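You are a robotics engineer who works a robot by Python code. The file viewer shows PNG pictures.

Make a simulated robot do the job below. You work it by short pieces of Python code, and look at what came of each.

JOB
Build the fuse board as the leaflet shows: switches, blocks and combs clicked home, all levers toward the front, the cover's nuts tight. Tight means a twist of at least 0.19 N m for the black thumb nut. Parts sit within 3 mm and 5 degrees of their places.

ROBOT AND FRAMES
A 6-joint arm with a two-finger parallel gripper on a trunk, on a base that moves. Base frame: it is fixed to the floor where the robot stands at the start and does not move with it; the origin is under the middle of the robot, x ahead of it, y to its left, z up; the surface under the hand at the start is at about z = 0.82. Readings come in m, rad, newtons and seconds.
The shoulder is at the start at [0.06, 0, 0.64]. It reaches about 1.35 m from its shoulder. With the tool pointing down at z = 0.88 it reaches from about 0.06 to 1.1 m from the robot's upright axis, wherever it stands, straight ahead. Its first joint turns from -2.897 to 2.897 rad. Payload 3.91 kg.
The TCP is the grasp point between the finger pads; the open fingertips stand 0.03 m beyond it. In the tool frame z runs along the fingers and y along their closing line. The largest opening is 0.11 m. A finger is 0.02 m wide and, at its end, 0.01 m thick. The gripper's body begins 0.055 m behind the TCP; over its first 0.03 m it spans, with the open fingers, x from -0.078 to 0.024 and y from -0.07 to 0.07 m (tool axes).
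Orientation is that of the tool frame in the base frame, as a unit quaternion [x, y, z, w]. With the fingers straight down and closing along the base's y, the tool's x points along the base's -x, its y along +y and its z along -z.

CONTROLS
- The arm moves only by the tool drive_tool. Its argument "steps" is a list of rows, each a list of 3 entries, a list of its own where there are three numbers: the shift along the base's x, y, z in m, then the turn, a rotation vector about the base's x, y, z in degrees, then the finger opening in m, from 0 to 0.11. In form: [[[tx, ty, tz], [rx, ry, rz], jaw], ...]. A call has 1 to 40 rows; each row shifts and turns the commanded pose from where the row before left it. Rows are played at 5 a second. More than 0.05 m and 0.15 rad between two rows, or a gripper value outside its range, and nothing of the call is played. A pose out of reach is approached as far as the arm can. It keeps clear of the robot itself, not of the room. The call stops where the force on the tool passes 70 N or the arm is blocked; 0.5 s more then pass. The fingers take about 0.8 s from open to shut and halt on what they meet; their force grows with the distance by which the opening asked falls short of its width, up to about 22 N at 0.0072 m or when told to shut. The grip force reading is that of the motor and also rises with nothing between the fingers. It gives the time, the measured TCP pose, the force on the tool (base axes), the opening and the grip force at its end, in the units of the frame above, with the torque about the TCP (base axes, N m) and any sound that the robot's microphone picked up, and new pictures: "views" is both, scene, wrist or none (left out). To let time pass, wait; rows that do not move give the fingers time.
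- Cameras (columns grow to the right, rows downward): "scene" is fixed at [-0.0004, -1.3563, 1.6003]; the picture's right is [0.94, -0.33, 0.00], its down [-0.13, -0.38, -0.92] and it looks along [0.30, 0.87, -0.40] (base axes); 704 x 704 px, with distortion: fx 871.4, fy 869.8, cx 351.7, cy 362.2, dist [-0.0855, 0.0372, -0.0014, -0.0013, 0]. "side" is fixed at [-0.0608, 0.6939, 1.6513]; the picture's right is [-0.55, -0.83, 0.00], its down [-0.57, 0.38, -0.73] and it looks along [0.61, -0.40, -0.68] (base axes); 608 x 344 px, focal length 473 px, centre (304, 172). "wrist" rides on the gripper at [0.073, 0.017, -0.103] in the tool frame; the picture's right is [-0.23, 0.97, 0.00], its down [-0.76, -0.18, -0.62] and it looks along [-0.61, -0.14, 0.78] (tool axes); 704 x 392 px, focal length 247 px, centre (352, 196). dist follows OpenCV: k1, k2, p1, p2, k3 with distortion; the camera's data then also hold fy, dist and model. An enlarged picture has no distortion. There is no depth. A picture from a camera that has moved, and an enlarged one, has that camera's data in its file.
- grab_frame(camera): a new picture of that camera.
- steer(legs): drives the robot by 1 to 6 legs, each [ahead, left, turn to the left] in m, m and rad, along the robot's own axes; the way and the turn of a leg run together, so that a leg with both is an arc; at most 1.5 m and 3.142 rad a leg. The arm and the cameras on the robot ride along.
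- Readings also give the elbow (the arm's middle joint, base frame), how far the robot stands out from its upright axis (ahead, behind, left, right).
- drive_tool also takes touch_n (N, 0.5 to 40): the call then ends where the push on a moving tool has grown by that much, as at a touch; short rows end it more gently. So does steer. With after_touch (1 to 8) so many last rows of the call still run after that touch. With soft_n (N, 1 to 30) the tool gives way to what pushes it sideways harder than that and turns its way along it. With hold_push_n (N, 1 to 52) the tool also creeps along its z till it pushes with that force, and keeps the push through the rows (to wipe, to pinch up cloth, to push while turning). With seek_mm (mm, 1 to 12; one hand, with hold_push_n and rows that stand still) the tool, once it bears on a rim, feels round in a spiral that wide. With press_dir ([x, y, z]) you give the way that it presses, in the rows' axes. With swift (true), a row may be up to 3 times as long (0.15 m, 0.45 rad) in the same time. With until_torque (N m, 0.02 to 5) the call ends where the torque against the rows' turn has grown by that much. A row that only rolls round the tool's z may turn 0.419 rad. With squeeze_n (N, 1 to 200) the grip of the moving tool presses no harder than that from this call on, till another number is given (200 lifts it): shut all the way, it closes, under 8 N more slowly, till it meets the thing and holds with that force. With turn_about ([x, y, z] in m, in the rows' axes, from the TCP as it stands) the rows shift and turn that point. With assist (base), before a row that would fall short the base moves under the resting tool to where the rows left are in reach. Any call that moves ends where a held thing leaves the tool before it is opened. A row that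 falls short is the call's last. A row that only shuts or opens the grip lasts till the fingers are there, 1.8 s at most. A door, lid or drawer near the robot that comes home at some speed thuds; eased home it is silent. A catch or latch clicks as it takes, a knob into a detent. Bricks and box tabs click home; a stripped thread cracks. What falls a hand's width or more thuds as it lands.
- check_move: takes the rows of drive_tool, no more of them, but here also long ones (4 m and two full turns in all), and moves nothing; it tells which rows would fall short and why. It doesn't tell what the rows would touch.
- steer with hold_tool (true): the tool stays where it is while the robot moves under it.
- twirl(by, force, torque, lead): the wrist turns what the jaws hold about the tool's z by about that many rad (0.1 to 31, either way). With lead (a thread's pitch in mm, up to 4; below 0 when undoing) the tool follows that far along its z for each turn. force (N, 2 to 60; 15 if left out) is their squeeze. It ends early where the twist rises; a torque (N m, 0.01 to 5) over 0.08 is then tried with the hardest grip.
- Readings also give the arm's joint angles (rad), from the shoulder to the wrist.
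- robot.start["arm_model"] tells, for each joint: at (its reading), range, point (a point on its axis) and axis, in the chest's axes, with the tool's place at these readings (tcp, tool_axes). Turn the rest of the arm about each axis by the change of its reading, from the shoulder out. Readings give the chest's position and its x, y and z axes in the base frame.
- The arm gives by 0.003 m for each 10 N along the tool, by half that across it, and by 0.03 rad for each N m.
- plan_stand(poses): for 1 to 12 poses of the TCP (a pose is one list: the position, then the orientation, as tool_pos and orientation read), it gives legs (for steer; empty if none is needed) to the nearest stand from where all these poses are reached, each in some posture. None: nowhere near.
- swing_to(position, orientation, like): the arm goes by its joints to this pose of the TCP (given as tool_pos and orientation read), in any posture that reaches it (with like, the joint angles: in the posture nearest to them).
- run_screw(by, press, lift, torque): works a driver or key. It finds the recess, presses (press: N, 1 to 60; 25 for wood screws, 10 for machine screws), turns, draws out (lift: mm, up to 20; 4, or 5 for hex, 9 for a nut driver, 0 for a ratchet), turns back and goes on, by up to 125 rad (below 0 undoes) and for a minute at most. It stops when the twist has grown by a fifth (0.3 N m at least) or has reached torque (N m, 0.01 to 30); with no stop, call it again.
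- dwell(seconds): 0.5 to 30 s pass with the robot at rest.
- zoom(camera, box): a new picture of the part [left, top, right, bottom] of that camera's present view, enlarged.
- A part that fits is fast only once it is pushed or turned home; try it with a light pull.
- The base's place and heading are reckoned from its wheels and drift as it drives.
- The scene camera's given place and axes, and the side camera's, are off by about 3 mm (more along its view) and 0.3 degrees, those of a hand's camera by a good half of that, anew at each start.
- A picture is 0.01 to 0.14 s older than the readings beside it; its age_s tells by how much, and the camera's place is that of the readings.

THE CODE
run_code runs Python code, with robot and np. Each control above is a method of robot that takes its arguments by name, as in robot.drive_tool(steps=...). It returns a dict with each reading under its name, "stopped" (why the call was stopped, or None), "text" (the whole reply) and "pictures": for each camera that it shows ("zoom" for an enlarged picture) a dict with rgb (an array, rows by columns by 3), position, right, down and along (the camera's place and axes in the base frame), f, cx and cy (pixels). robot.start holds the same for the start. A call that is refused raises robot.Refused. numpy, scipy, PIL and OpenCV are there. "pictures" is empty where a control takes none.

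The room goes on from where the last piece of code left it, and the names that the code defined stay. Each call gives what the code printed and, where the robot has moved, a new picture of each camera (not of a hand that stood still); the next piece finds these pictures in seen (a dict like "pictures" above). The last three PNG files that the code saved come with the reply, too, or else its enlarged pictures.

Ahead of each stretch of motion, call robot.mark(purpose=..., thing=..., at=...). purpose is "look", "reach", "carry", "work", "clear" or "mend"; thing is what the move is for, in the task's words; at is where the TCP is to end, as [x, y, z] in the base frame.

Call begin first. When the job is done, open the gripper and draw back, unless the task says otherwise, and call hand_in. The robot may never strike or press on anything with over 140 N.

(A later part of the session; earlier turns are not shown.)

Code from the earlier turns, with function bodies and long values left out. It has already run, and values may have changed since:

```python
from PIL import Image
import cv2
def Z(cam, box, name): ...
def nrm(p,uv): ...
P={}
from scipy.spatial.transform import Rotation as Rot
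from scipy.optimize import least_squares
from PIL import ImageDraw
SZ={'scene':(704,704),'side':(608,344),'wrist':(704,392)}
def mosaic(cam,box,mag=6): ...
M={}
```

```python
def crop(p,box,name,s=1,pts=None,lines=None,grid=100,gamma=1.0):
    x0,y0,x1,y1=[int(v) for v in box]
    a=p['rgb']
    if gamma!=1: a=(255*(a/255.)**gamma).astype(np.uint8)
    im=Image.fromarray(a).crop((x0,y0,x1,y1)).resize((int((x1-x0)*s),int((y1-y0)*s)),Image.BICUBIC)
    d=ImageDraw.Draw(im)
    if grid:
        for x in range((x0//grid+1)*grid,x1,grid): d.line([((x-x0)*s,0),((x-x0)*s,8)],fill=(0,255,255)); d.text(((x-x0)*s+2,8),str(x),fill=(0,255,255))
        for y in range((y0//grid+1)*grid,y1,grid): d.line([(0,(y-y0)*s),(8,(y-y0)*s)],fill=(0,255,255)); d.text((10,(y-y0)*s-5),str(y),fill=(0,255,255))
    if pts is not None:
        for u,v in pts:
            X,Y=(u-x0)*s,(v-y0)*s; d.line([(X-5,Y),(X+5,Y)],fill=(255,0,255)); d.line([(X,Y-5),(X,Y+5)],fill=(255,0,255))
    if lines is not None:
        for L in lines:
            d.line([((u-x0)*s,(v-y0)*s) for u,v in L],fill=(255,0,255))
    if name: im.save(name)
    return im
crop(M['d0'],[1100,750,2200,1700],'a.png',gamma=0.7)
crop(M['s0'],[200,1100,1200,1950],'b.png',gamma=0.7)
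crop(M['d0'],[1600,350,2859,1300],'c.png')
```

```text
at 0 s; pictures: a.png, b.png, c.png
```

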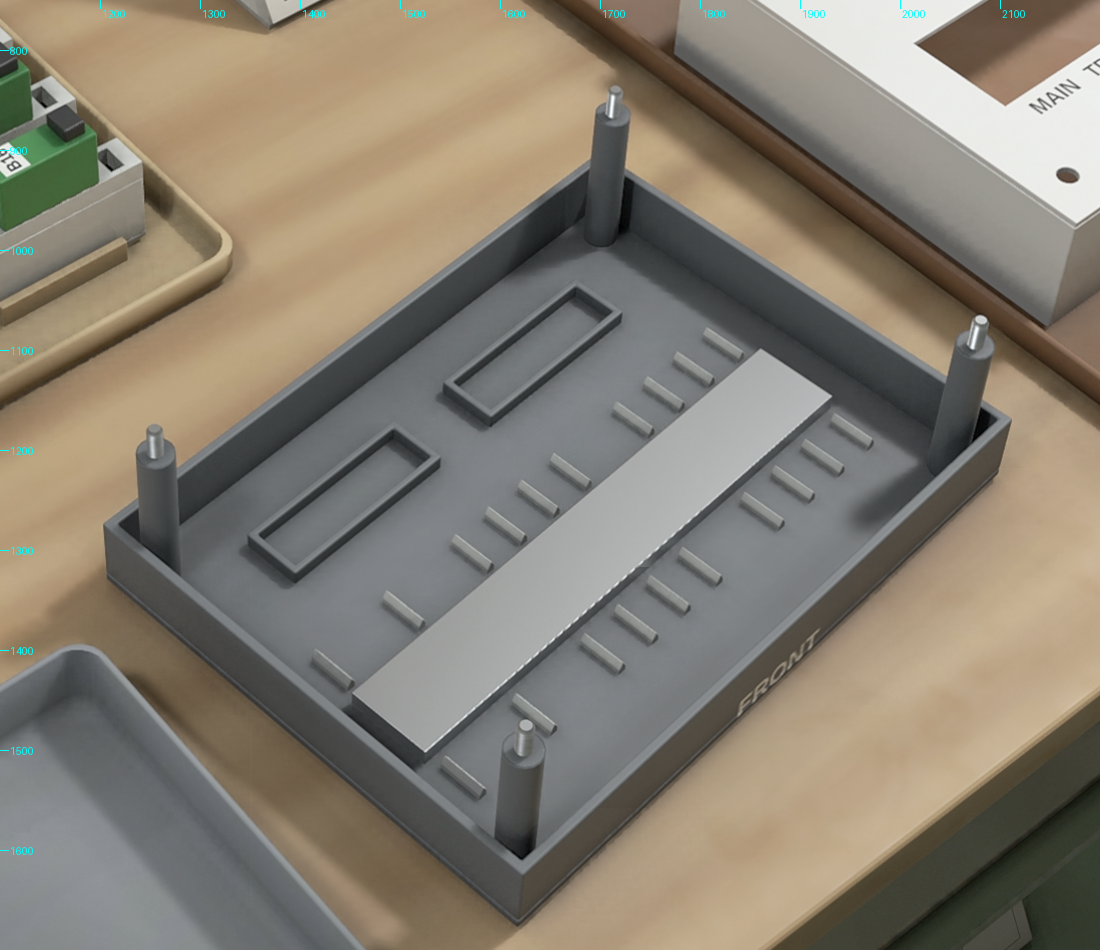

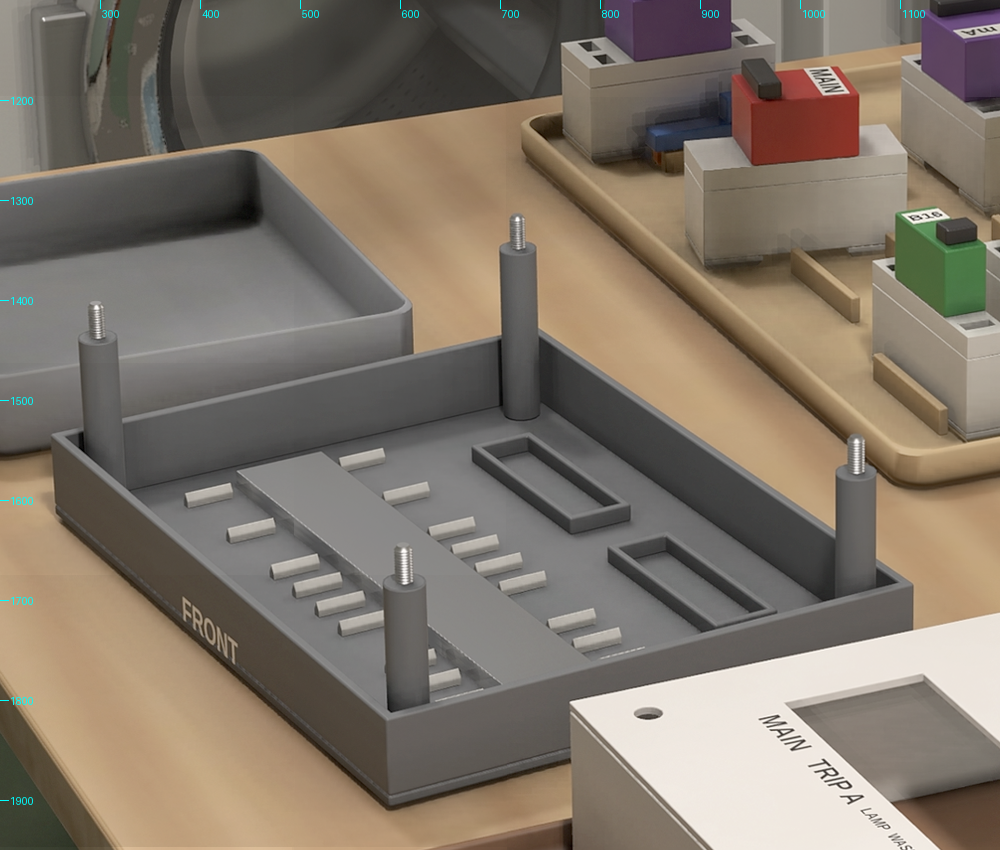

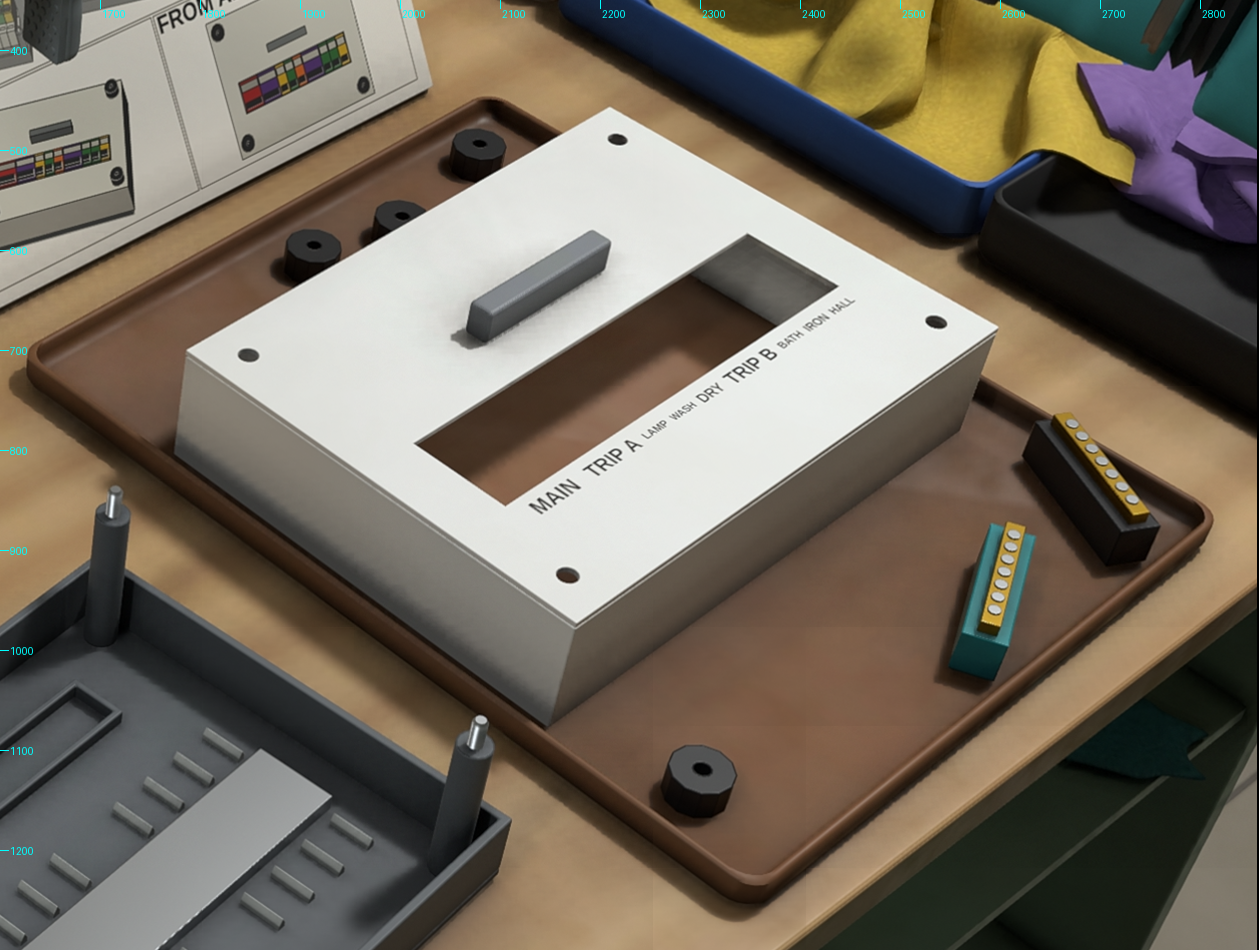

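```python
crop(M['s0'],[400,1600,2171,2600],'a.png')
crop(M['s0'],[700,950,1750,1600],'b.png')
crop(M['s0'],[700,0,1500,900],'c.png',gamma=0.7)
```

```text
at 0 s; pictures: a.png, b.png, c.png
```

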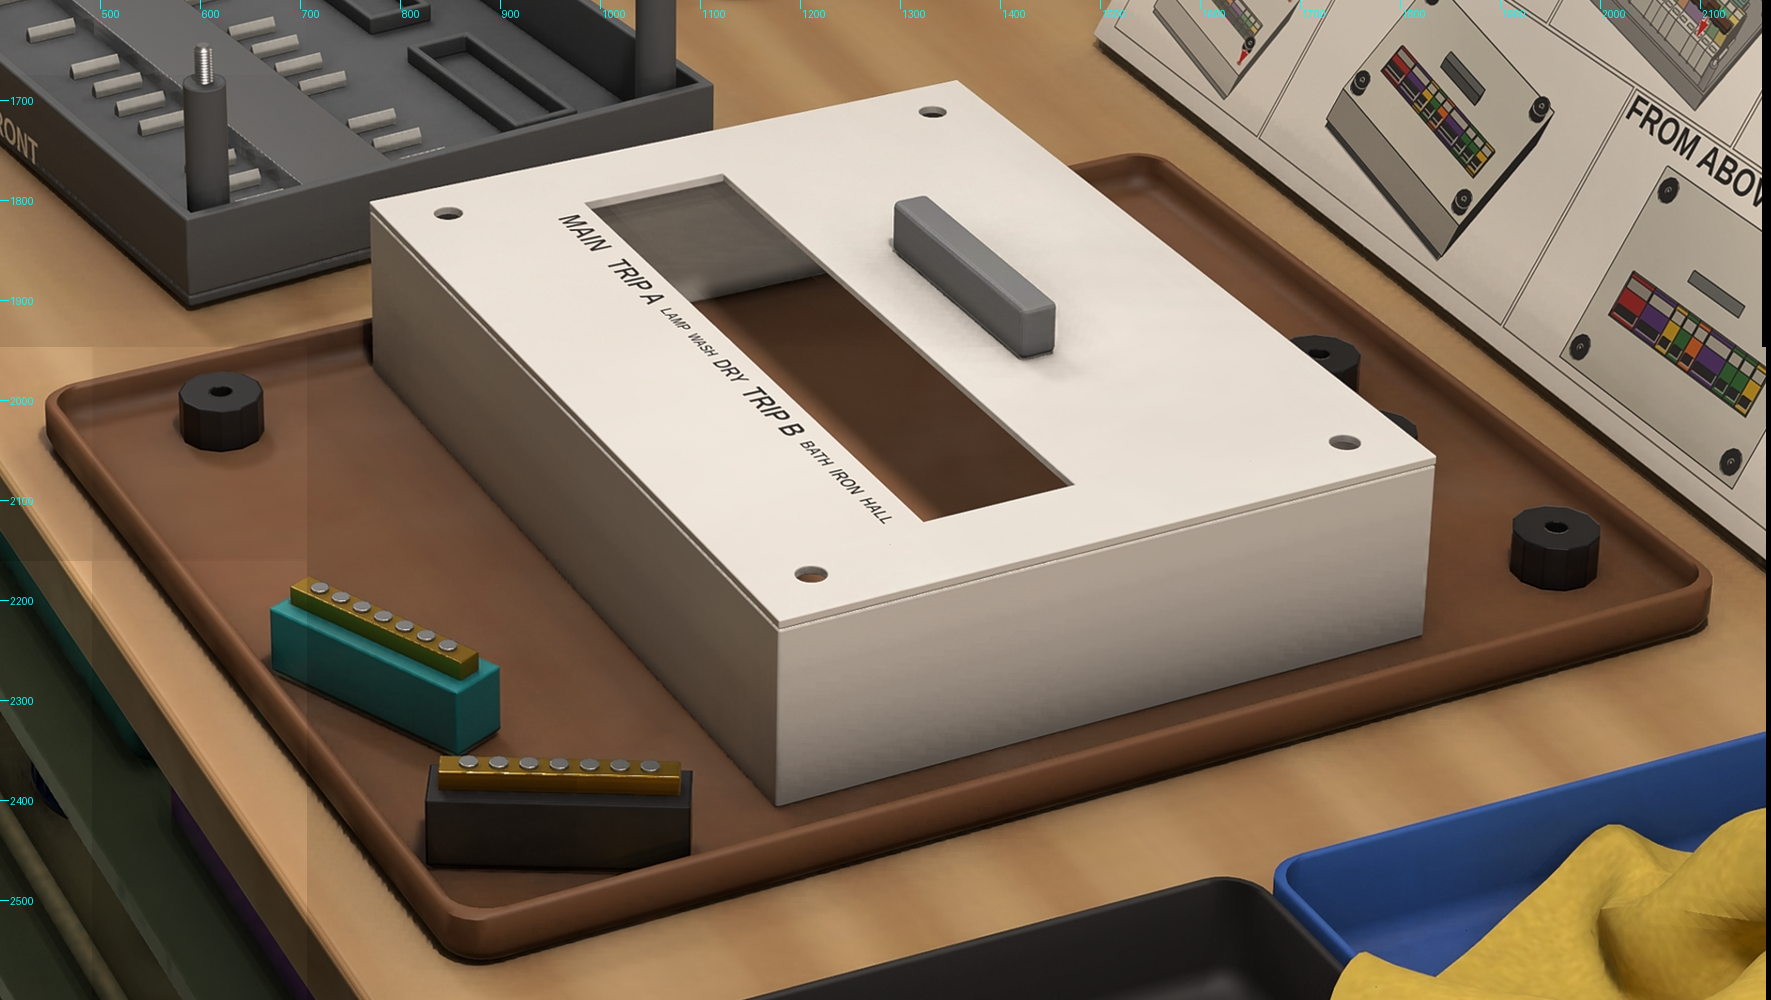

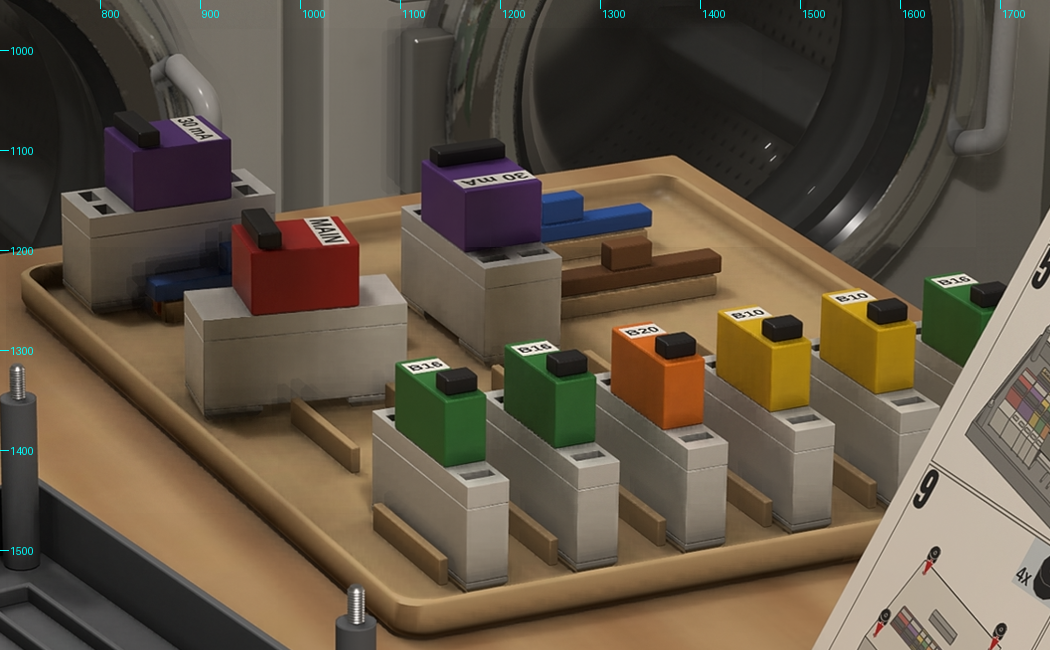

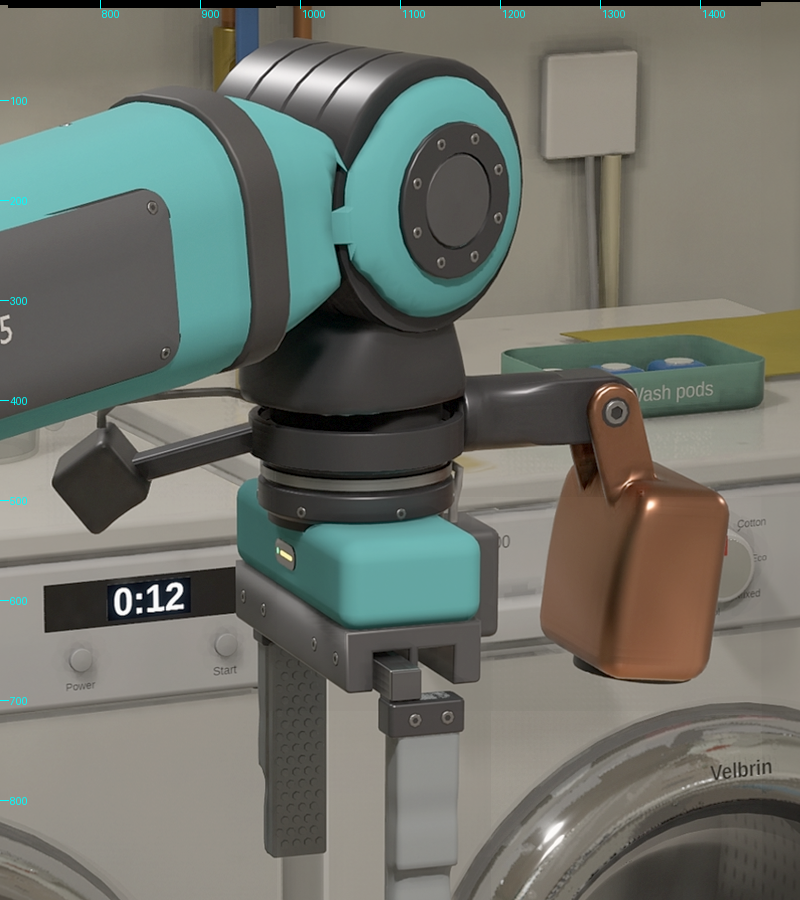

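```python
OBS=[]
def add(pic,off,s=1,**kw):
    for k,v in kw.items():
        global OBS
        OBS=[o for o in OBS if not(o[0]==pic and o[1]==k)]
        OBS.append((pic,k,np.array(v,float)/s+np.array(off)))
add('d0',(1100,750),sBR=(615,90),sFR=(981,319),sBL=(154,428),sFL=(526,724),bBL=(104,523),bFL=(524,874),bFR=(1011,420),
    rBL=(352,697),rFL=(425,752),rFR=(832,397),rBR=(760,348),plBL=(248,538),plFL=(295,571),plFR=(440,459),plBR=(394,425),prBL=(443,385),prFL=(490,417),prFR=(622,315),prBR=(576,284))
add('s0',(200,1100),sFL=(96,303),sBL=(517,215),sBR=(856,437),sFR=(403,545),bFL=(52,436),bFR=(387,720),bBR=(913,584),rFL=(236,470),rBL=(323,452),
    plFL=(471,447),plBL=(528,434),plBR=(630,506),plFR=(572,520),prFL=(608,548),prBL=(667,535),prBR=(777,611))
add('d0',(1600,350),cBL=(187,351),cBR=(610,107),cFR=(998,328),cFL=(577,623),hBL=(248,355),hBR=(617,139),hFR=(936,322),hFL=(567,575),wBL=(414,443),wBR=(747,234),wFR=(839,286),wFL=(505,505),
    n1=(314,245),n2=(402,216),n3=(479,144),n0=(702,769),k0=(1072,423),k6=(1134,499),t0=(995,610),t6=(1014,534),cbFL=(548,726),cbFR=(961,428))
add('s0',(400,1600),cFL=(370,203),cBL=(957,80),cBR=(1436,457),cFR=(779,623),hFL=(448,213),hBL=(932,111),hBR=(1344,442),hFR=(811,574),wFL=(584,204),wBL=(724,174),wBR=(1075,485),wFR=(923,521),
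    n0=(221,391),n1=(1319,353),n3=(1556,527),k0=(650,766),k6=(468,762),t0=(319,587),t6=(447,645),cbFL=(373,366),cbFR=(777,806))
add('w0',(0,0),hBL=(905,498),hBR=(421,681),cBL=(976,529),cBR=(431,727),wFL=(598,114),wBL=(717,283),wBR=(243,497),wFR=(99,369),sBR=(1120,281),n1=(817,679),n2=(717,688),n3=(624,753),
    bBR=(1147,305),prFR=(1184,75),prBR=(1224,152),prBL=(1425,39))
# red switch: shoulder corners + nose corners
add('w0',(1400,0),redS_FR=(863,184),redS_FL=(981,168),redS_BR=(773,446),redN_BR=(845,415),redN_BL=(953,403),redN_FR=(900,270),redN_FL=(1015,257),
    g1S_F0=(247,483),g1S_B0=(480,368),g1S_B1=(480,417),p2N_a=(905,634),p2N_b=(925,557),p2N_c=(1061,524),p2S_a=(805,615),p2S_c=(1066,480))
add('d0',(0,450),redS_FR=(816,740),redS_FL=(724,775),redN_BR=(747,569),redN_BL=(655,601),g1S_B0=(1062,566),g1S_B1=(1037,534),p2N_a=(524,463),p2N_b=(561,514),p2N_c=(455,566),p2S_c=(418,645),p2S_a=(586,490))
add('s0',(700,950),redS_FR=(198,320),redS_FL=(184,292),redS_BR=(407,301),redN_BR=(359,242),redN_BL=(342,216),redN_FR=(250,254),redN_FL=(232,226),g1S_F0=(508,478),g1S_B0=(373,411),p2N_a=(541,182),p2N_b=(466,190),p2N_c=(421,162),p2S_a=(561,255),p2S_c=(402,207))
CORR={'scene':np.zeros(6),'side':np.zeros(6),'wrist':np.zeros(6)}; PC={}
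def campose(p,corr=None,pc=None):
    c=CORR[p['cam']] if corr is None else corr
    if pc is None: pc=p.get('pc',np.zeros(6))
    c=c+pc
    R=np.stack([p['right'],p['down'],p['along']],1)
    u,_,vt=np.linalg.svd(R); R=u@vt
    return p['position']+R@c[:3], R@Rot.from_rotvec(c[3:]).as_matrix()
def proj(p,X,pose=None):
    o,R=campose(p) if pose is None else pose
    Y=(np.asarray(X,float)-o)@R
    return Y[...,:2]/Y[...,2:]*p['f']+[p['cx'],p['cy']]
def ray(p,uv):
    o,R=campose(p); d=R@np.r_[(np.asarray(uv,float)-[p['cx'],p['cy']])/p['f'],1]; return o,d/np.linalg.norm(d)
def atz(p,uv,z):
    o,d=ray(p,uv); return o+d*(z-o[2])/d[2]
def tri(l):
    A=np.zeros((3,3)); b=np.zeros(3)
    for p,uv in l:
        o,d=ray(p,uv); Q=np.eye(3)-np.outer(d,d); A+=Q; b+=Q@o
    return np.linalg.solve(A,b)
PT={}
SIG={'scene':np.r_[.003,.003,.005,[np.radians(.3)]*3],'side':np.r_[.003,.003,.005,[np.radians(.3)]*3],'wrist':np.r_[.0017,.0017,.0025,[np.radians(.18)]*3]}
LEVEL=[['sBR','sFR','sBL','sFL'],['cBL','cBR','cFR','cFL','hBL','hBR','hFR','hFL','wBL','wBR','wFR','wFL'],['n0','n1','n2','n3']]
EXTRA=[]
def BA(verbose=True,pcs=(.0003,.0006)):
    names=sorted({o[1] for o in OBS if sum(q[1]==o[1] for q in OBS)>1})
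    obs=[o for o in OBS if o[1] in names]
    wp=sorted({o[0] for o in obs if M[o[0]]['cam']=='wrist'})
    cams=['scene','side','wrist']; idx={n:i for i,n in enumerate(names)}
    X0=np.array([PT[n] if n in PT else tri([(M[o[0]],o[2]) for o in obs if o[1]==n]) for n in names])
    pics=sorted({o[0] for o in obs})
    G={k:(np.array([idx[o[1]] for o in obs if o[0]==k]),np.array([o[2] for o in obs if o[0]==k])) for k in pics}
    ps=np.r_[[pcs[0]]*3,[pcs[1]]*3]
    def unpack(x):
        C={c:x[6*i:6*i+6] for i,c in enumerate(cams)}; Q={k:x[18+6*i:24+6*i] for i,k in enumerate(wp)}
        return C,Q,x[18+6*len(wp):].reshape(-1,3)
    def res(x):
        C,Q,X=unpack(x); r=[]
        for k in pics:
            p=M[k]; r.append(((proj(p,X[G[k][0]],campose(p,C[p['cam']],Q.get(k,np.zeros(6))))-G[k][1])/1.0).ravel())
        for c in cams: r.append(C[c]/SIG[c])
        for k in wp: r.append(Q[k]/ps)
        for L in LEVEL:
            z=np.array([X[idx[n],2] for n in L if n in idx]); r.append((z-z.mean())/.0003)
        for fn in EXTRA: r.append(np.atleast_1d(fn(C,Q,{n:X[i] for n,i in idx.items()})))
        return np.concatenate(r)
    x0=np.r_[np.concatenate([CORR[c] for c in cams]),np.concatenate([M[k].get('pc',np.zeros(6)) for k in wp]),X0.ravel()]
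    s=least_squares(res,x0,loss='soft_l1',f_scale=2,x_scale=1e-3)
    C,Q,X=unpack(s.x)
    for c in cams: CORR[c]=C[c].copy()
    for k in wp: M[k]['pc']=Q[k].copy()
    for n in names: PT[n]=X[idx[n]].copy()
    cov=np.linalg.inv(s.jac.T@s.jac); sd=np.sqrt(np.diag(cov))
    if verbose:
        for i,c in enumerate(cams): print(c,CORR[c][:3]*1e3,np.degrees(CORR[c][3:]),'sd',sd[6*i:6*i+3]*1e3)
        for k in wp: print(k,Q[k][:3]*1e3,np.degrees(Q[k][3:]))
        e=[(np.linalg.norm(proj(M[o[0]],PT[o[1]])-o[2]),o[0],o[1]) for o in obs]
        print('rms',np.sqrt(np.mean([a[0]**2 for a in e])),[(round(a[0],1),a[1],a[2]) for a in sorted(e)[::-1][:6]])
        print('pt sd',np.median(sd[18+6*len(wp):].reshape(-1,3),0)*1e3)
BA()
for n in PT: print(n,PT[n])
```

```text
scene [1.2614 0.7707 1.9033] [-0.0735 -0.0207  0.0859] sd [2.5819 2.2324 4.5373]
side [-1.3323  0.8938 -1.8928] [ 0.097   0.0639 -0.1619] sd [2.0547 1.8896 2.9418]
wrist [-0.5794  0.0572 -0.9416] [-0.0059 -0.0537  0.0796] sd [1.5236 1.433  2.0213]
w0 [-0.0178  0.0018 -0.0133] [-0.0002 -0.0019  0.0028]
rms 1.113975695500725 [(np.float64(6.2), 'd0', 'g1S_B0'), (np.float64(3.8), 's0', 'redN_BL'), (np.float64(3.4), 's0', 'redS_FR'), (np.float64(2.8), 'w0', 'p2N_b'), (np.float64(2.1), 'd0', 'p2N_b'), (np.float64(2.1), 's0', 'rBL')]
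pt sd [1.8436 1.8283 2.1463]
bBR [0.5622 0.1402 0.8523]
bFL [0.3129 0.3636 0.8518]
bFR [0.3671 0.1003 0.852 ]
cBL [0.6155 0.0559 0.8826]
cBR [ 0.6452 -0.2206  0.8825]
cFL [0.4089 0.0334 0.8826]
cFR [ 0.4385 -0.2428  0.8823]
cbFL [0.409  0.0341 0.825 ]
cbFR [ 0.4386 -0.243   0.8251]
g1S_B0 [0.6383 0.3903 0.8665]
g1S_B1 [0.6564 0.3914 0.866 ]
g1S_F0 [0.6613 0.3059 0.8687]
hBL [0.5987 0.0364 0.8827]
hBR [ 0.6245 -0.2046  0.8827]
hFL [0.4295 0.0183 0.8827]
hFR [ 0.4554 -0.2229  0.8827]
k0 [ 0.3981 -0.2538  0.8527]
k6 [ 0.3532 -0.2362  0.8529]
n0 [0.3534 0.0109 0.8379]
n1 [ 0.6818 -0.079   0.838 ]
n2 [ 0.6758 -0.1283  0.838 ]
n3 [ 0.6988 -0.1989  0.8379]
p2N_a [0.7702 0.548  0.8941]
p2N_b [0.7363 0.5457 0.8943]
p2N_c [0.7325 0.5885 0.8941]
p2S_a [0.7717 0.5278 0.868 ]
p2S_c [0.7314 0.61   0.8665]
plBL [0.4896 0.3557 0.8304]
plBR [0.5053 0.2805 0.8302]
plFL [0.4665 0.3501 0.8311]
plFR [0.482  0.2757 0.8302]
prBL [0.5113 0.2533 0.8297]
prBR [0.5262 0.1787 0.8303]
prFL [0.4875 0.2483 0.8306]
prFR [0.5026 0.1731 0.8293]
rBL [0.4121 0.3629 0.8309]
rFL [0.3783 0.3555 0.8322]
redN_BL [0.6759 0.5344 0.8946]
redN_BR [0.6717 0.5001 0.8952]
redN_FL [0.6316 0.5387 0.8937]
redN_FR [0.6279 0.5058 0.8932]
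redS_BR [0.692  0.4976 0.868 ]
redS_FL [0.611  0.5407 0.867 ]
redS_FR [0.6073 0.5062 0.867 ]
sBL [0.4968 0.3882 0.9052]
sBR [0.5454 0.1503 0.9051]
sFL [0.3301 0.3536 0.9053]
sFR [0.3787 0.1161 0.9053]
t0 [ 0.3416 -0.1362  0.8528]
t6 [ 0.3662 -0.1777  0.8528]
wBL [0.5194 0.0157 0.8827]
wBR [ 0.5426 -0.2018  0.8827]
wFL [0.4716 0.0109 0.8826]
wFR [ 0.4948 -0.2068  0.8829]
at 0 s; pictures: none, as the robot has not moved
```

```python
def Rz(deg): return Rot.from_euler('z',deg,degrees=True).as_matrix()
def baseframe():
    c=np.mean([PT[k] for k in ['sBL','sBR','sFL','sFR']],0)
    ex=(PT['sBL']+PT['sBR']-PT['sFL']-PT['sFR']); ey=(PT['sBL']+PT['sFL']-PT['sBR']-PT['sFR'])
    a=np.degrees(np.arctan2(ex[1]*np.linalg.norm(ex)-ey[0]*np.linalg.norm(ey),ex[0]*np.linalg.norm(ex)+ey[1]*np.linalg.norm(ey)))
    return np.r_[c[:2],0],a
BC,BA_=baseframe(); print(BC,BA_)
def toL(X): return (np.asarray(X)-BC)@Rz(BA_)
def toW(X): return np.asarray(X,float)@Rz(BA_).T+BC
for n in PT:
    if n[0] in 'sbr' and n[:3]!='red' or n[:2] in('pl','pr'): print(n,toL(PT[n])*1e3)
crop(M['d0'],[1320,1150,1760,1570],'a.png',s=3,gamma=0.7,grid=50)
crop(M['s0'],[360,1510,860,1820],'b.png',s=3,gamma=0.7,grid=50)
crop(M['d0'],[180,880,720,1420],'c.png',s=2.4,gamma=0.7,grid=50)
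```

```text
[0.4378 0.252  0.    ] 11.589527978412143
bBR [  99.4769 -134.58    852.2871]
bFL [-99.9111 134.373  851.8365]
bFR [ -99.6878 -134.473   852.0125]
plBL [ 71.584   91.1575 830.382 ]
plBR [ 71.9006  14.3517 830.1543]
plFL [ 47.855   90.3243 831.118 ]
plFR [ 48.1401  14.2933 830.2445]
prBL [ 72.3044 -13.5134 829.6948]
prBR [ 71.8506 -89.6437 830.3238]
prFL [ 47.9772 -13.6099 830.5601]
prFR [ 47.7019 -90.367  829.3267]
rBL [ -2.8979 113.7722 830.8746]
rFL [-37.5031 113.2643 832.2107]
sBL [ 85.2103 121.4678 905.2046]
sBR [  85.0129 -121.2518  905.1068]
sFL [-85.0588 121.1271 905.2558]
sFR [ -85.1644 -121.3431  905.3058]
at 0 s; pictures: a.png, b.png, c.png
```

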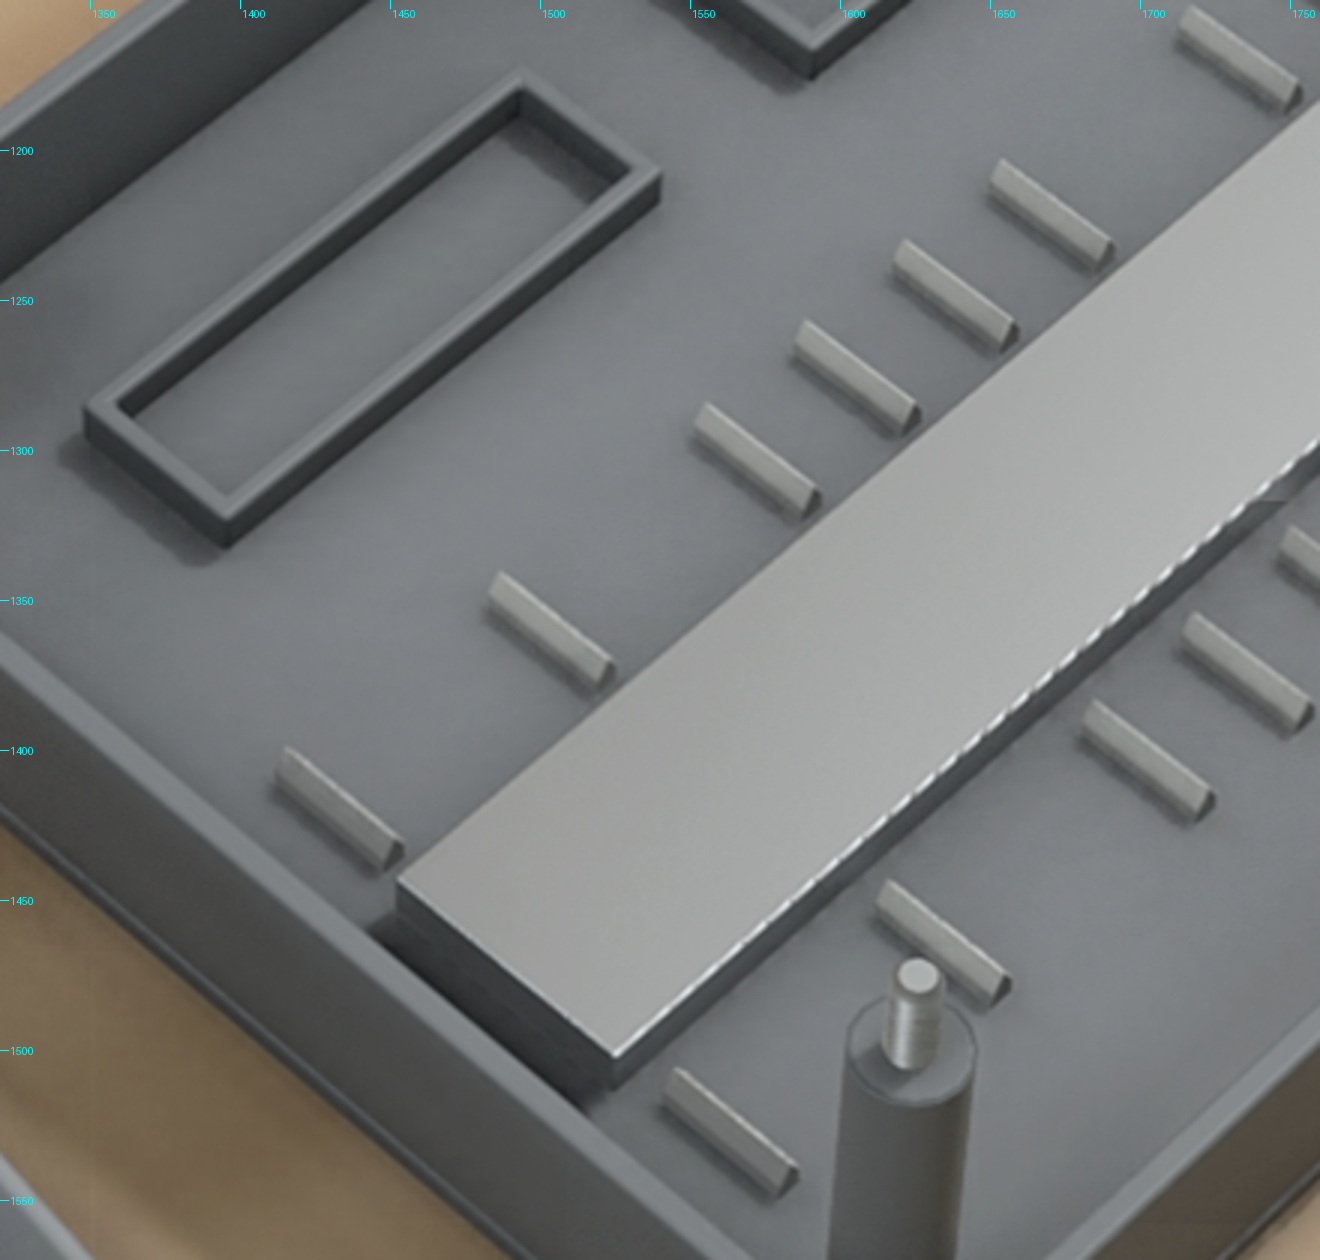

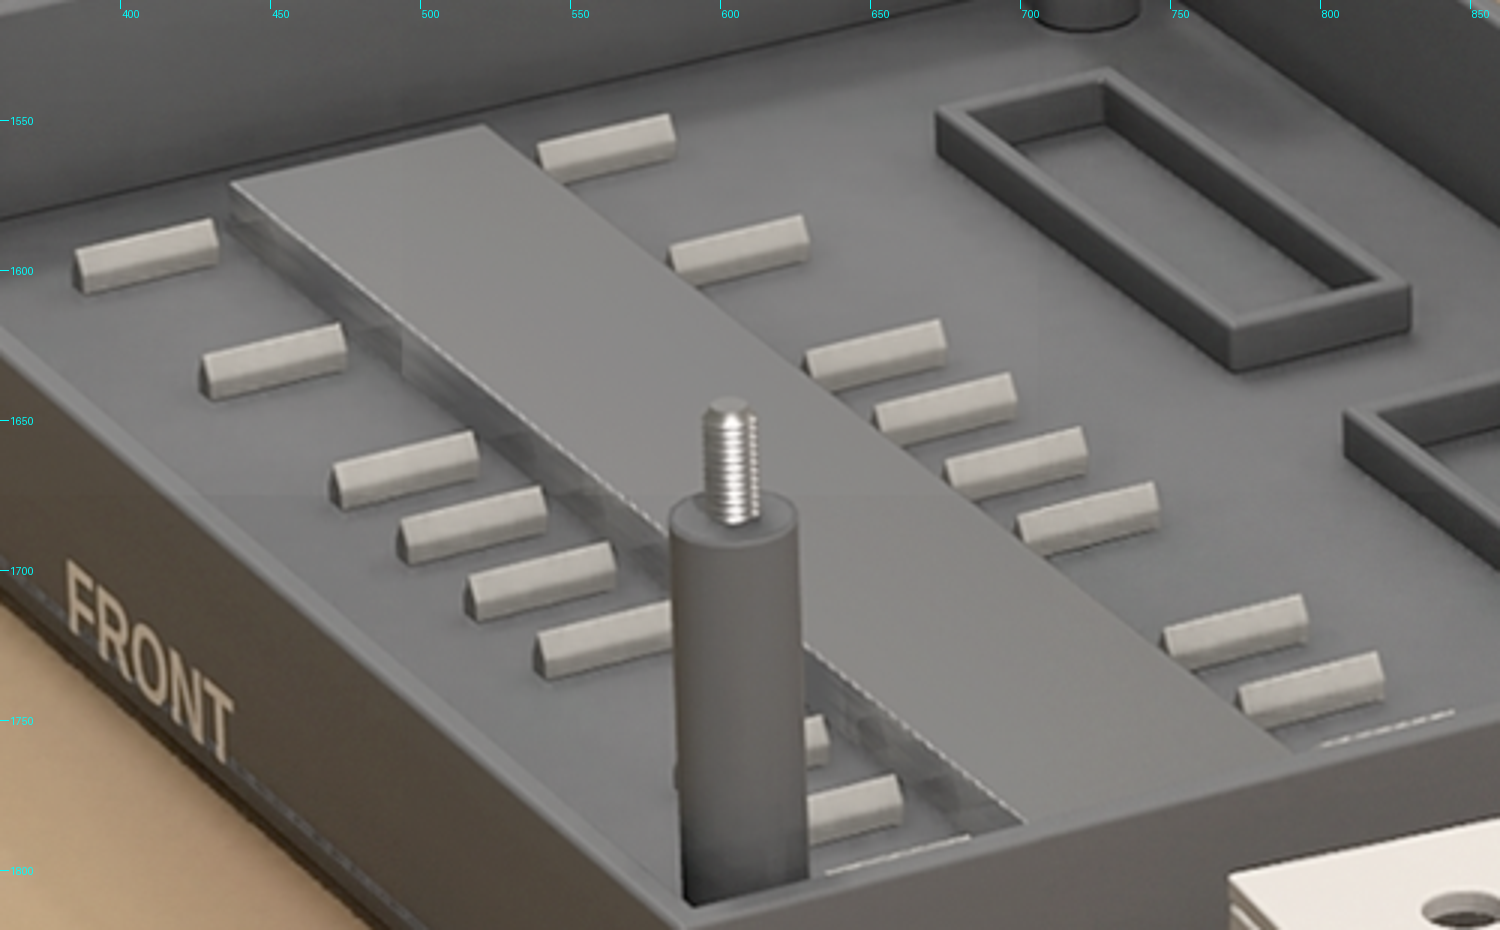

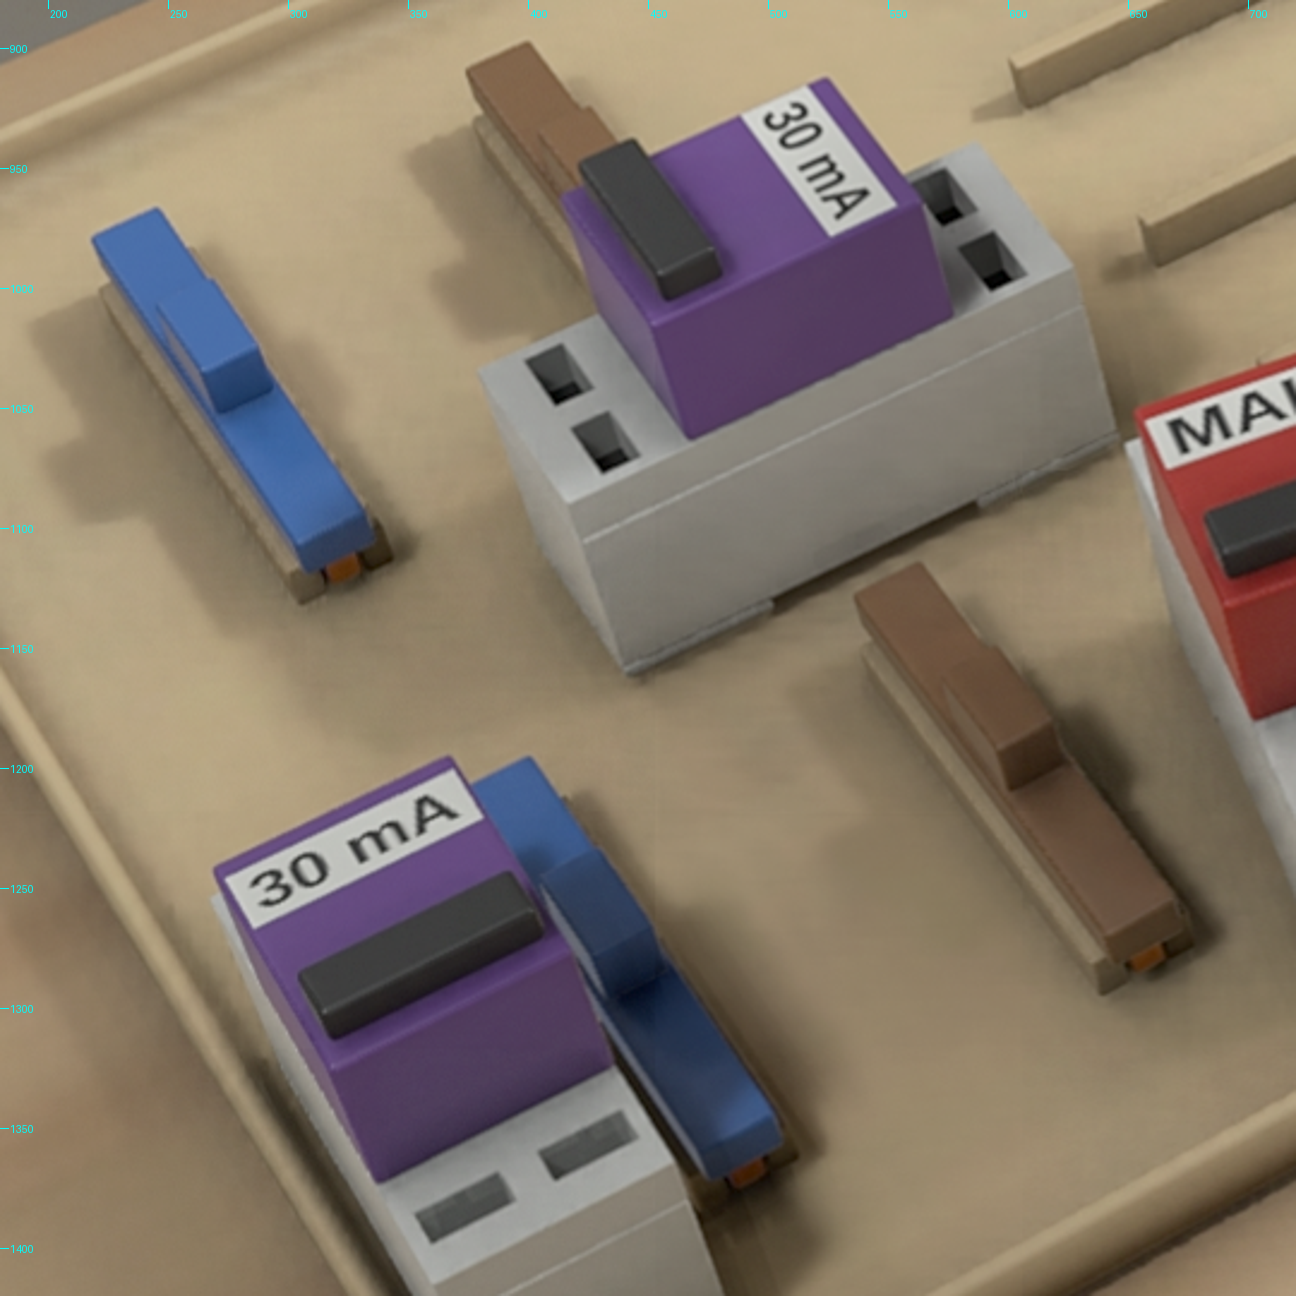

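```python
add('d0',(1320,1150),3,qb0=(395,838),qb2=(609,659),qb4=(816,486),qb5=(914,401),qb6=(1013,319),qb7=(1110,237),qb9=(1296,82),qf0=(791,1160),qf2=(1005,971),qf4=(1209,789),qf5=(1307,700),
    rBL=(398,878),rFL=(616,1055),sFL=(919,974))
add('s0',(360,1510),3,qf0=(77,250),qf2=(202,355),qf4=(333,463),qf5=(400,518),qb0=(538,143),qb2=(668,246),qb4=(806,352),qb5=(875,406),qb6=(945,460),qb7=(1017,514),qb9=(1164,627),rFL=(230,183),rBL=(484,123),sFR=(729,404))
OBS=[o for o in OBS if not (o[0]=='d0' and o[1]=='g1S_B0')]
BA(); BC,BA_=baseframe()
for n in sorted(PT):
    if n[0] in 'q' or n in('rBL','rFL'): print(n,toL(PT[n])*1e3)
for uv in [(832,397),(760,348)]: print(toL(atz(M['d0'],np.array(uv)+[1100,750],0.832))*1e3)

from scipy.ndimage import map_coordinates, gaussian_filter
EDG=[]
for ax in range(3):
    o=[i for i in range(3) if i!=ax]
    for s0 in(-1,1):
        for s1 in(-1,1): EDG.append((ax,o[0],s0,o[1],s1))
def B(lo,hi,use=True): 
    lo=np.array(lo,float)*1e-3; hi=np.array(hi,float)*1e-3
    return dict(c=(lo+hi)/2,h=(hi-lo)/2,R=np.eye(3),use=use)
def place(bs,pos,R):
    if np.isscalar(R): R=Rz(R)
    return [dict(c=R@b['c']+np.asarray(pos),h=b['h'],R=R@b['R'],use=b['use']) for b in bs]
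def hidden(o,X,boxes,eps=4e-4):
    hid=np.zeros(len(X),bool)
    for b in boxes:
        oo=(o-b['c'])@b['R']; D=(X-o)@b['R']; h=np.maximum(b['h']-eps,1e-5)
        with np.errstate(divide='ignore',invalid='ignore'):
            t0=(-h-oo)/D; t1=(h-oo)/D
        tn=np.minimum(t0,t1).max(1); tf=np.maximum(t0,t1).min(1)
        hid|=(tn<tf)&(tn<1)&(tf>0)
    return hid
def samples(p,boxes,occ=(),step=0.002):
    o,R=campose(p); S=[]
    for bi,b in enumerate(boxes):
        if not b['use']: continue
        oo=(o-b['c'])@b['R']
        for ax,i,si,j,sj in EDG:
            if b['use']=='top' and not(ax==2 or sj==1): continue
            if b['use']=='toponly' and not(ax!=2 and sj==1): continue
            if not(oo[i]*si>b['h'][i] or oo[j]*sj>b['h'][j]): continue
            L=2*b['h'][ax]; n=int((L-0.002)/step)
            if n<1: continue
            for t in (np.linspace(-1,1,n+1)*(1-0.0012/b['h'][ax])):
                u=np.zeros(3); u[ax]=t; u[i]=si; u[j]=sj; S.append((bi,ax,*u))
    S=np.array(S); X,D=spts(S,boxes)
    ok=~hidden(o,X,list(boxes)+list(occ))
    ok&=((X-o)@R[:,2])>0.02
    uv=proj(p,X); H,W=p['rgb'].shape[:2]; ok&=(uv[:,0]>12)&(uv[:,0]<W-12)&(uv[:,1]>12)&(uv[:,1]<H-12)
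    return S[ok]
def spts(S,boxes):
    bi=S[:,0].astype(int); Rs=np.array([b['R'] for b in boxes])[bi]; c=np.array([b['c'] for b in boxes])[bi]; h=np.array([b['h'] for b in boxes])[bi]
    X=c+np.einsum('nij,nj->ni',Rs,S[:,2:]*h); D=Rs[np.arange(len(S)),:,S[:,1].astype(int)]
    return X,D
def gimg(p):
    if 'g' not in p: p['g']=[gaussian_filter(((p['rgb'][...,c]/255.)**0.7*255).astype(np.float32),1.0) for c in range(3)]
    return p['g']
def search(p,X,D,rng_mm,thr=1.5):
    o,R=campose(p); uv=proj(p,X); t=proj(p,X+D*1e-3)-uv; t/=np.linalg.norm(t,axis=1,keepdims=True)+1e-9; n=np.c_[-t[:,1],t[:,0]]
    sc=p['f']/((X-o)@R[:,2])*1e-3; rg=np.maximum(rng_mm*sc,2.5); K=int(rg.max())+2
    s=np.arange(-K,K+.01,.5); G=0
    for ch in gimg(p):
        v=0
        for a in(-2,-1,0,1,2):
            q=uv[:,None]+s[None,:,None]*n[:,None]+a*t[:,None]-0.5
            v=v+map_coordinates(ch,[q[...,1],q[...,0]],order=1,mode='nearest')/5
        G=G+np.gradient(v,0.5,axis=1)**2
    G=np.sqrt(G/3); pk=(G[:,1:-1]>G[:,:-2])&(G[:,1:-1]>=G[:,2:])
    sco=np.where(pk&(np.abs(s[1:-1])[None]<=rg[:,None]),np.sqrt(G[:,1:-1])*np.exp(-.5*(s[1:-1][None]/(0.8*rg[:,None]))**2),0)
    k=sco.argmax(1)+1; i=np.arange(len(X)); g0,g1,g2=G[i,k-1],G[i,k],G[i,k+1]
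    off=s[k]+0.5*0.5*(g0-g2)/np.minimum(g0-2*g1+g2,-1e-6)
    ok=(sco.max(1)>0)&(g1>thr)
    return uv+off[:,None]*n,n,ok,sc
def efit(model,x0,pics,occ=(),rngs=(2.5,1.5,1.0,0.7,0.6),prior=None,step=0.002,verbose=True):
    x=np.array(x0,float); x00=x.copy()
    for rg in rngs:
        bx=model(x); data=[]
        for p in pics:
            S=samples(p,bx,list(occ)+p.get('occ',[]),step)
            if len(S)==0: continue
            X,D=spts(S,bx); q,n,ok,sc=search(p,X,D,rg); data.append((p,campose(p),S[ok],q[ok],n[ok],sc[ok]))
        def res(x):
            bx=model(x); r=[((proj(p,spts(S,bx)[0],cp)-q)*n).sum(1)/np.maximum(0.2*sc,0.7) for p,cp,S,q,n,sc in data]
            return np.concatenate(r+[(x-x00)/(np.array(prior) if prior is not None else 30.)])
        s=least_squares(res,x,loss='cauchy',f_scale=max(1,rg*1.5),diff_step=None); x=s.x
    r=res(x)
    if verbose: print('fit',np.round(x,2),'n',len(r),'med',round(float(np.median(np.abs(r))),2))
    efit.data=data
    return x
def show(p,boxes,name,occ=(),pad=40,maxpx=900,gamma=0.7,box=None):
    S=samples(p,boxes,list(occ)+p.get('occ',[]),0.001); uv=proj(p,spts(S,boxes)[0])
    H,W=p['rgb'].shape[:2]
    if box is None: box=np.r_[np.maximum(uv.min(0)-pad,0),np.minimum(uv.max(0)+pad,[W,H])].astype(int)
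    s=min(4,maxpx/max(box[2]-box[0],box[3]-box[1]))
    im=crop(p,box,None,s,gamma=gamma); d=ImageDraw.Draw(im)
    for u,v in uv: X,Y=(u-box[0])*s,(v-box[1])*s; d.rectangle([X-.5,Y-.5,X+.5,Y+.5],fill=(255,0,255))
    if name: im.save(name)
    return im
def tile(ims,name):
    W=sum(i.width for i in ims); H=max(i.height for i in ims); o=Image.new('RGB',(W,H)); x=0
    for i in ims: o.paste(i,(x,0)); x+=i.width
    o.save(name)
# switch local frame: +x = back (label side), z=0 bottom
def sw(W,L=85,Hs=43,Ln=45,Hn=70,Wn=None):
    Wn=W if Wn is None else Wn
    return [B([-L/2,-W/2,0],[L/2,W/2,Hs],'top'),B([-Ln/2,-Wn/2,Hs],[Ln/2,Wn/2,Hn],True)]
def m(x): return place(sw(*x[3:8],x[8]),[x[0]/1e3,x[1]/1e3,.824],x[2])
pics0=[M['s0'],M['d0'],M['w0']]
xr=efit(m,[651.5,519.3,-5.8,35.5,85,43,45,70,35.5],pics0)
tile([show(p,m(xr),None,maxpx=600) for p in pics0],'a.png')
xp=efit(m,[751.5,569,-86,35.5,85,43,45,70,35.5],pics0)
tile([show(p,m(xp),None,maxpx=600) for p in pics0],'b.png')
xg=efit(m,[650,348.5,93.5,17.5,85,43,45,70,17.5],pics0)
tile([show(p,m(xg),None,maxpx=600) for p in pics0],'c.png')
```

```text
scene [1.0292 1.1705 2.2312] [-0.0633 -0.0118  0.0699] sd [2.5596 2.2416 4.5779]
side [-1.0694  0.5499 -2.4357] [ 0.0693  0.0395 -0.1782] sd [2.032  1.8735 2.9404]
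wrist [-0.4816  0.1178 -0.8573] [ 0.0041 -0.0418  0.0847] sd [1.5136 1.4316 2.0192]
w0 [-0.0149  0.0037 -0.0122] [ 0.0002 -0.0015  0.003 ]
rms 0.8639022761110299 [(np.float64(3.8), 's0', 'redN_BL'), (np.float64(3.2), 's0', 'redS_FR'), (np.float64(2.8), 'w0', 'p2N_b'), (np.float64(2.4), 'd0', 'p2S_c'), (np.float64(2.1), 'd0', 'prBR'), (np.float64(2.1), 'd0', 'redS_FL')]
pt sd [1.8314 1.702  2.1775]
qb0 [  2.0487 108.5019 829.7263]
qb2 [  1.8806  72.4158 829.7462]
qb4 [  1.9373  36.0854 829.6984]
qb5 [  2.056   18.1676 829.7096]
qb6 [  1.9469   0.146  829.8042]
qb7 [  1.9394 -17.9379 830.0169]
qb9 [  2.0356 -53.6672 829.8921]
qf0 [-59.9601 108.2071 829.791 ]
qf2 [-60.2193  72.2379 829.852 ]
qf4 [-60.2112  36.3579 829.8174]
qf5 [-60.1218  18.4909 829.8175]
rBL [ -2.9847 113.2382 831.7258]
rFL [-37.3285 112.9625 831.6733]
[ -37.7017 -112.2868  832.    ]
[  -2.7264 -112.5941  832.    ]
fit [652.28 519.99  -5.35  35.19  85.1   43.02  44.47  69.95  34.9 ] n 886 med 0.54
fit [751.91 569.   -86.41  34.98  85.26  43.32  44.72  70.27  34.61] n 867 med 0.77
fit [650.53 348.69  94.34  17.24  85.    43.47  44.71  70.17  16.76] n 781 med 0.61
at 0 s; pictures: a.png, b.png, c.png
```

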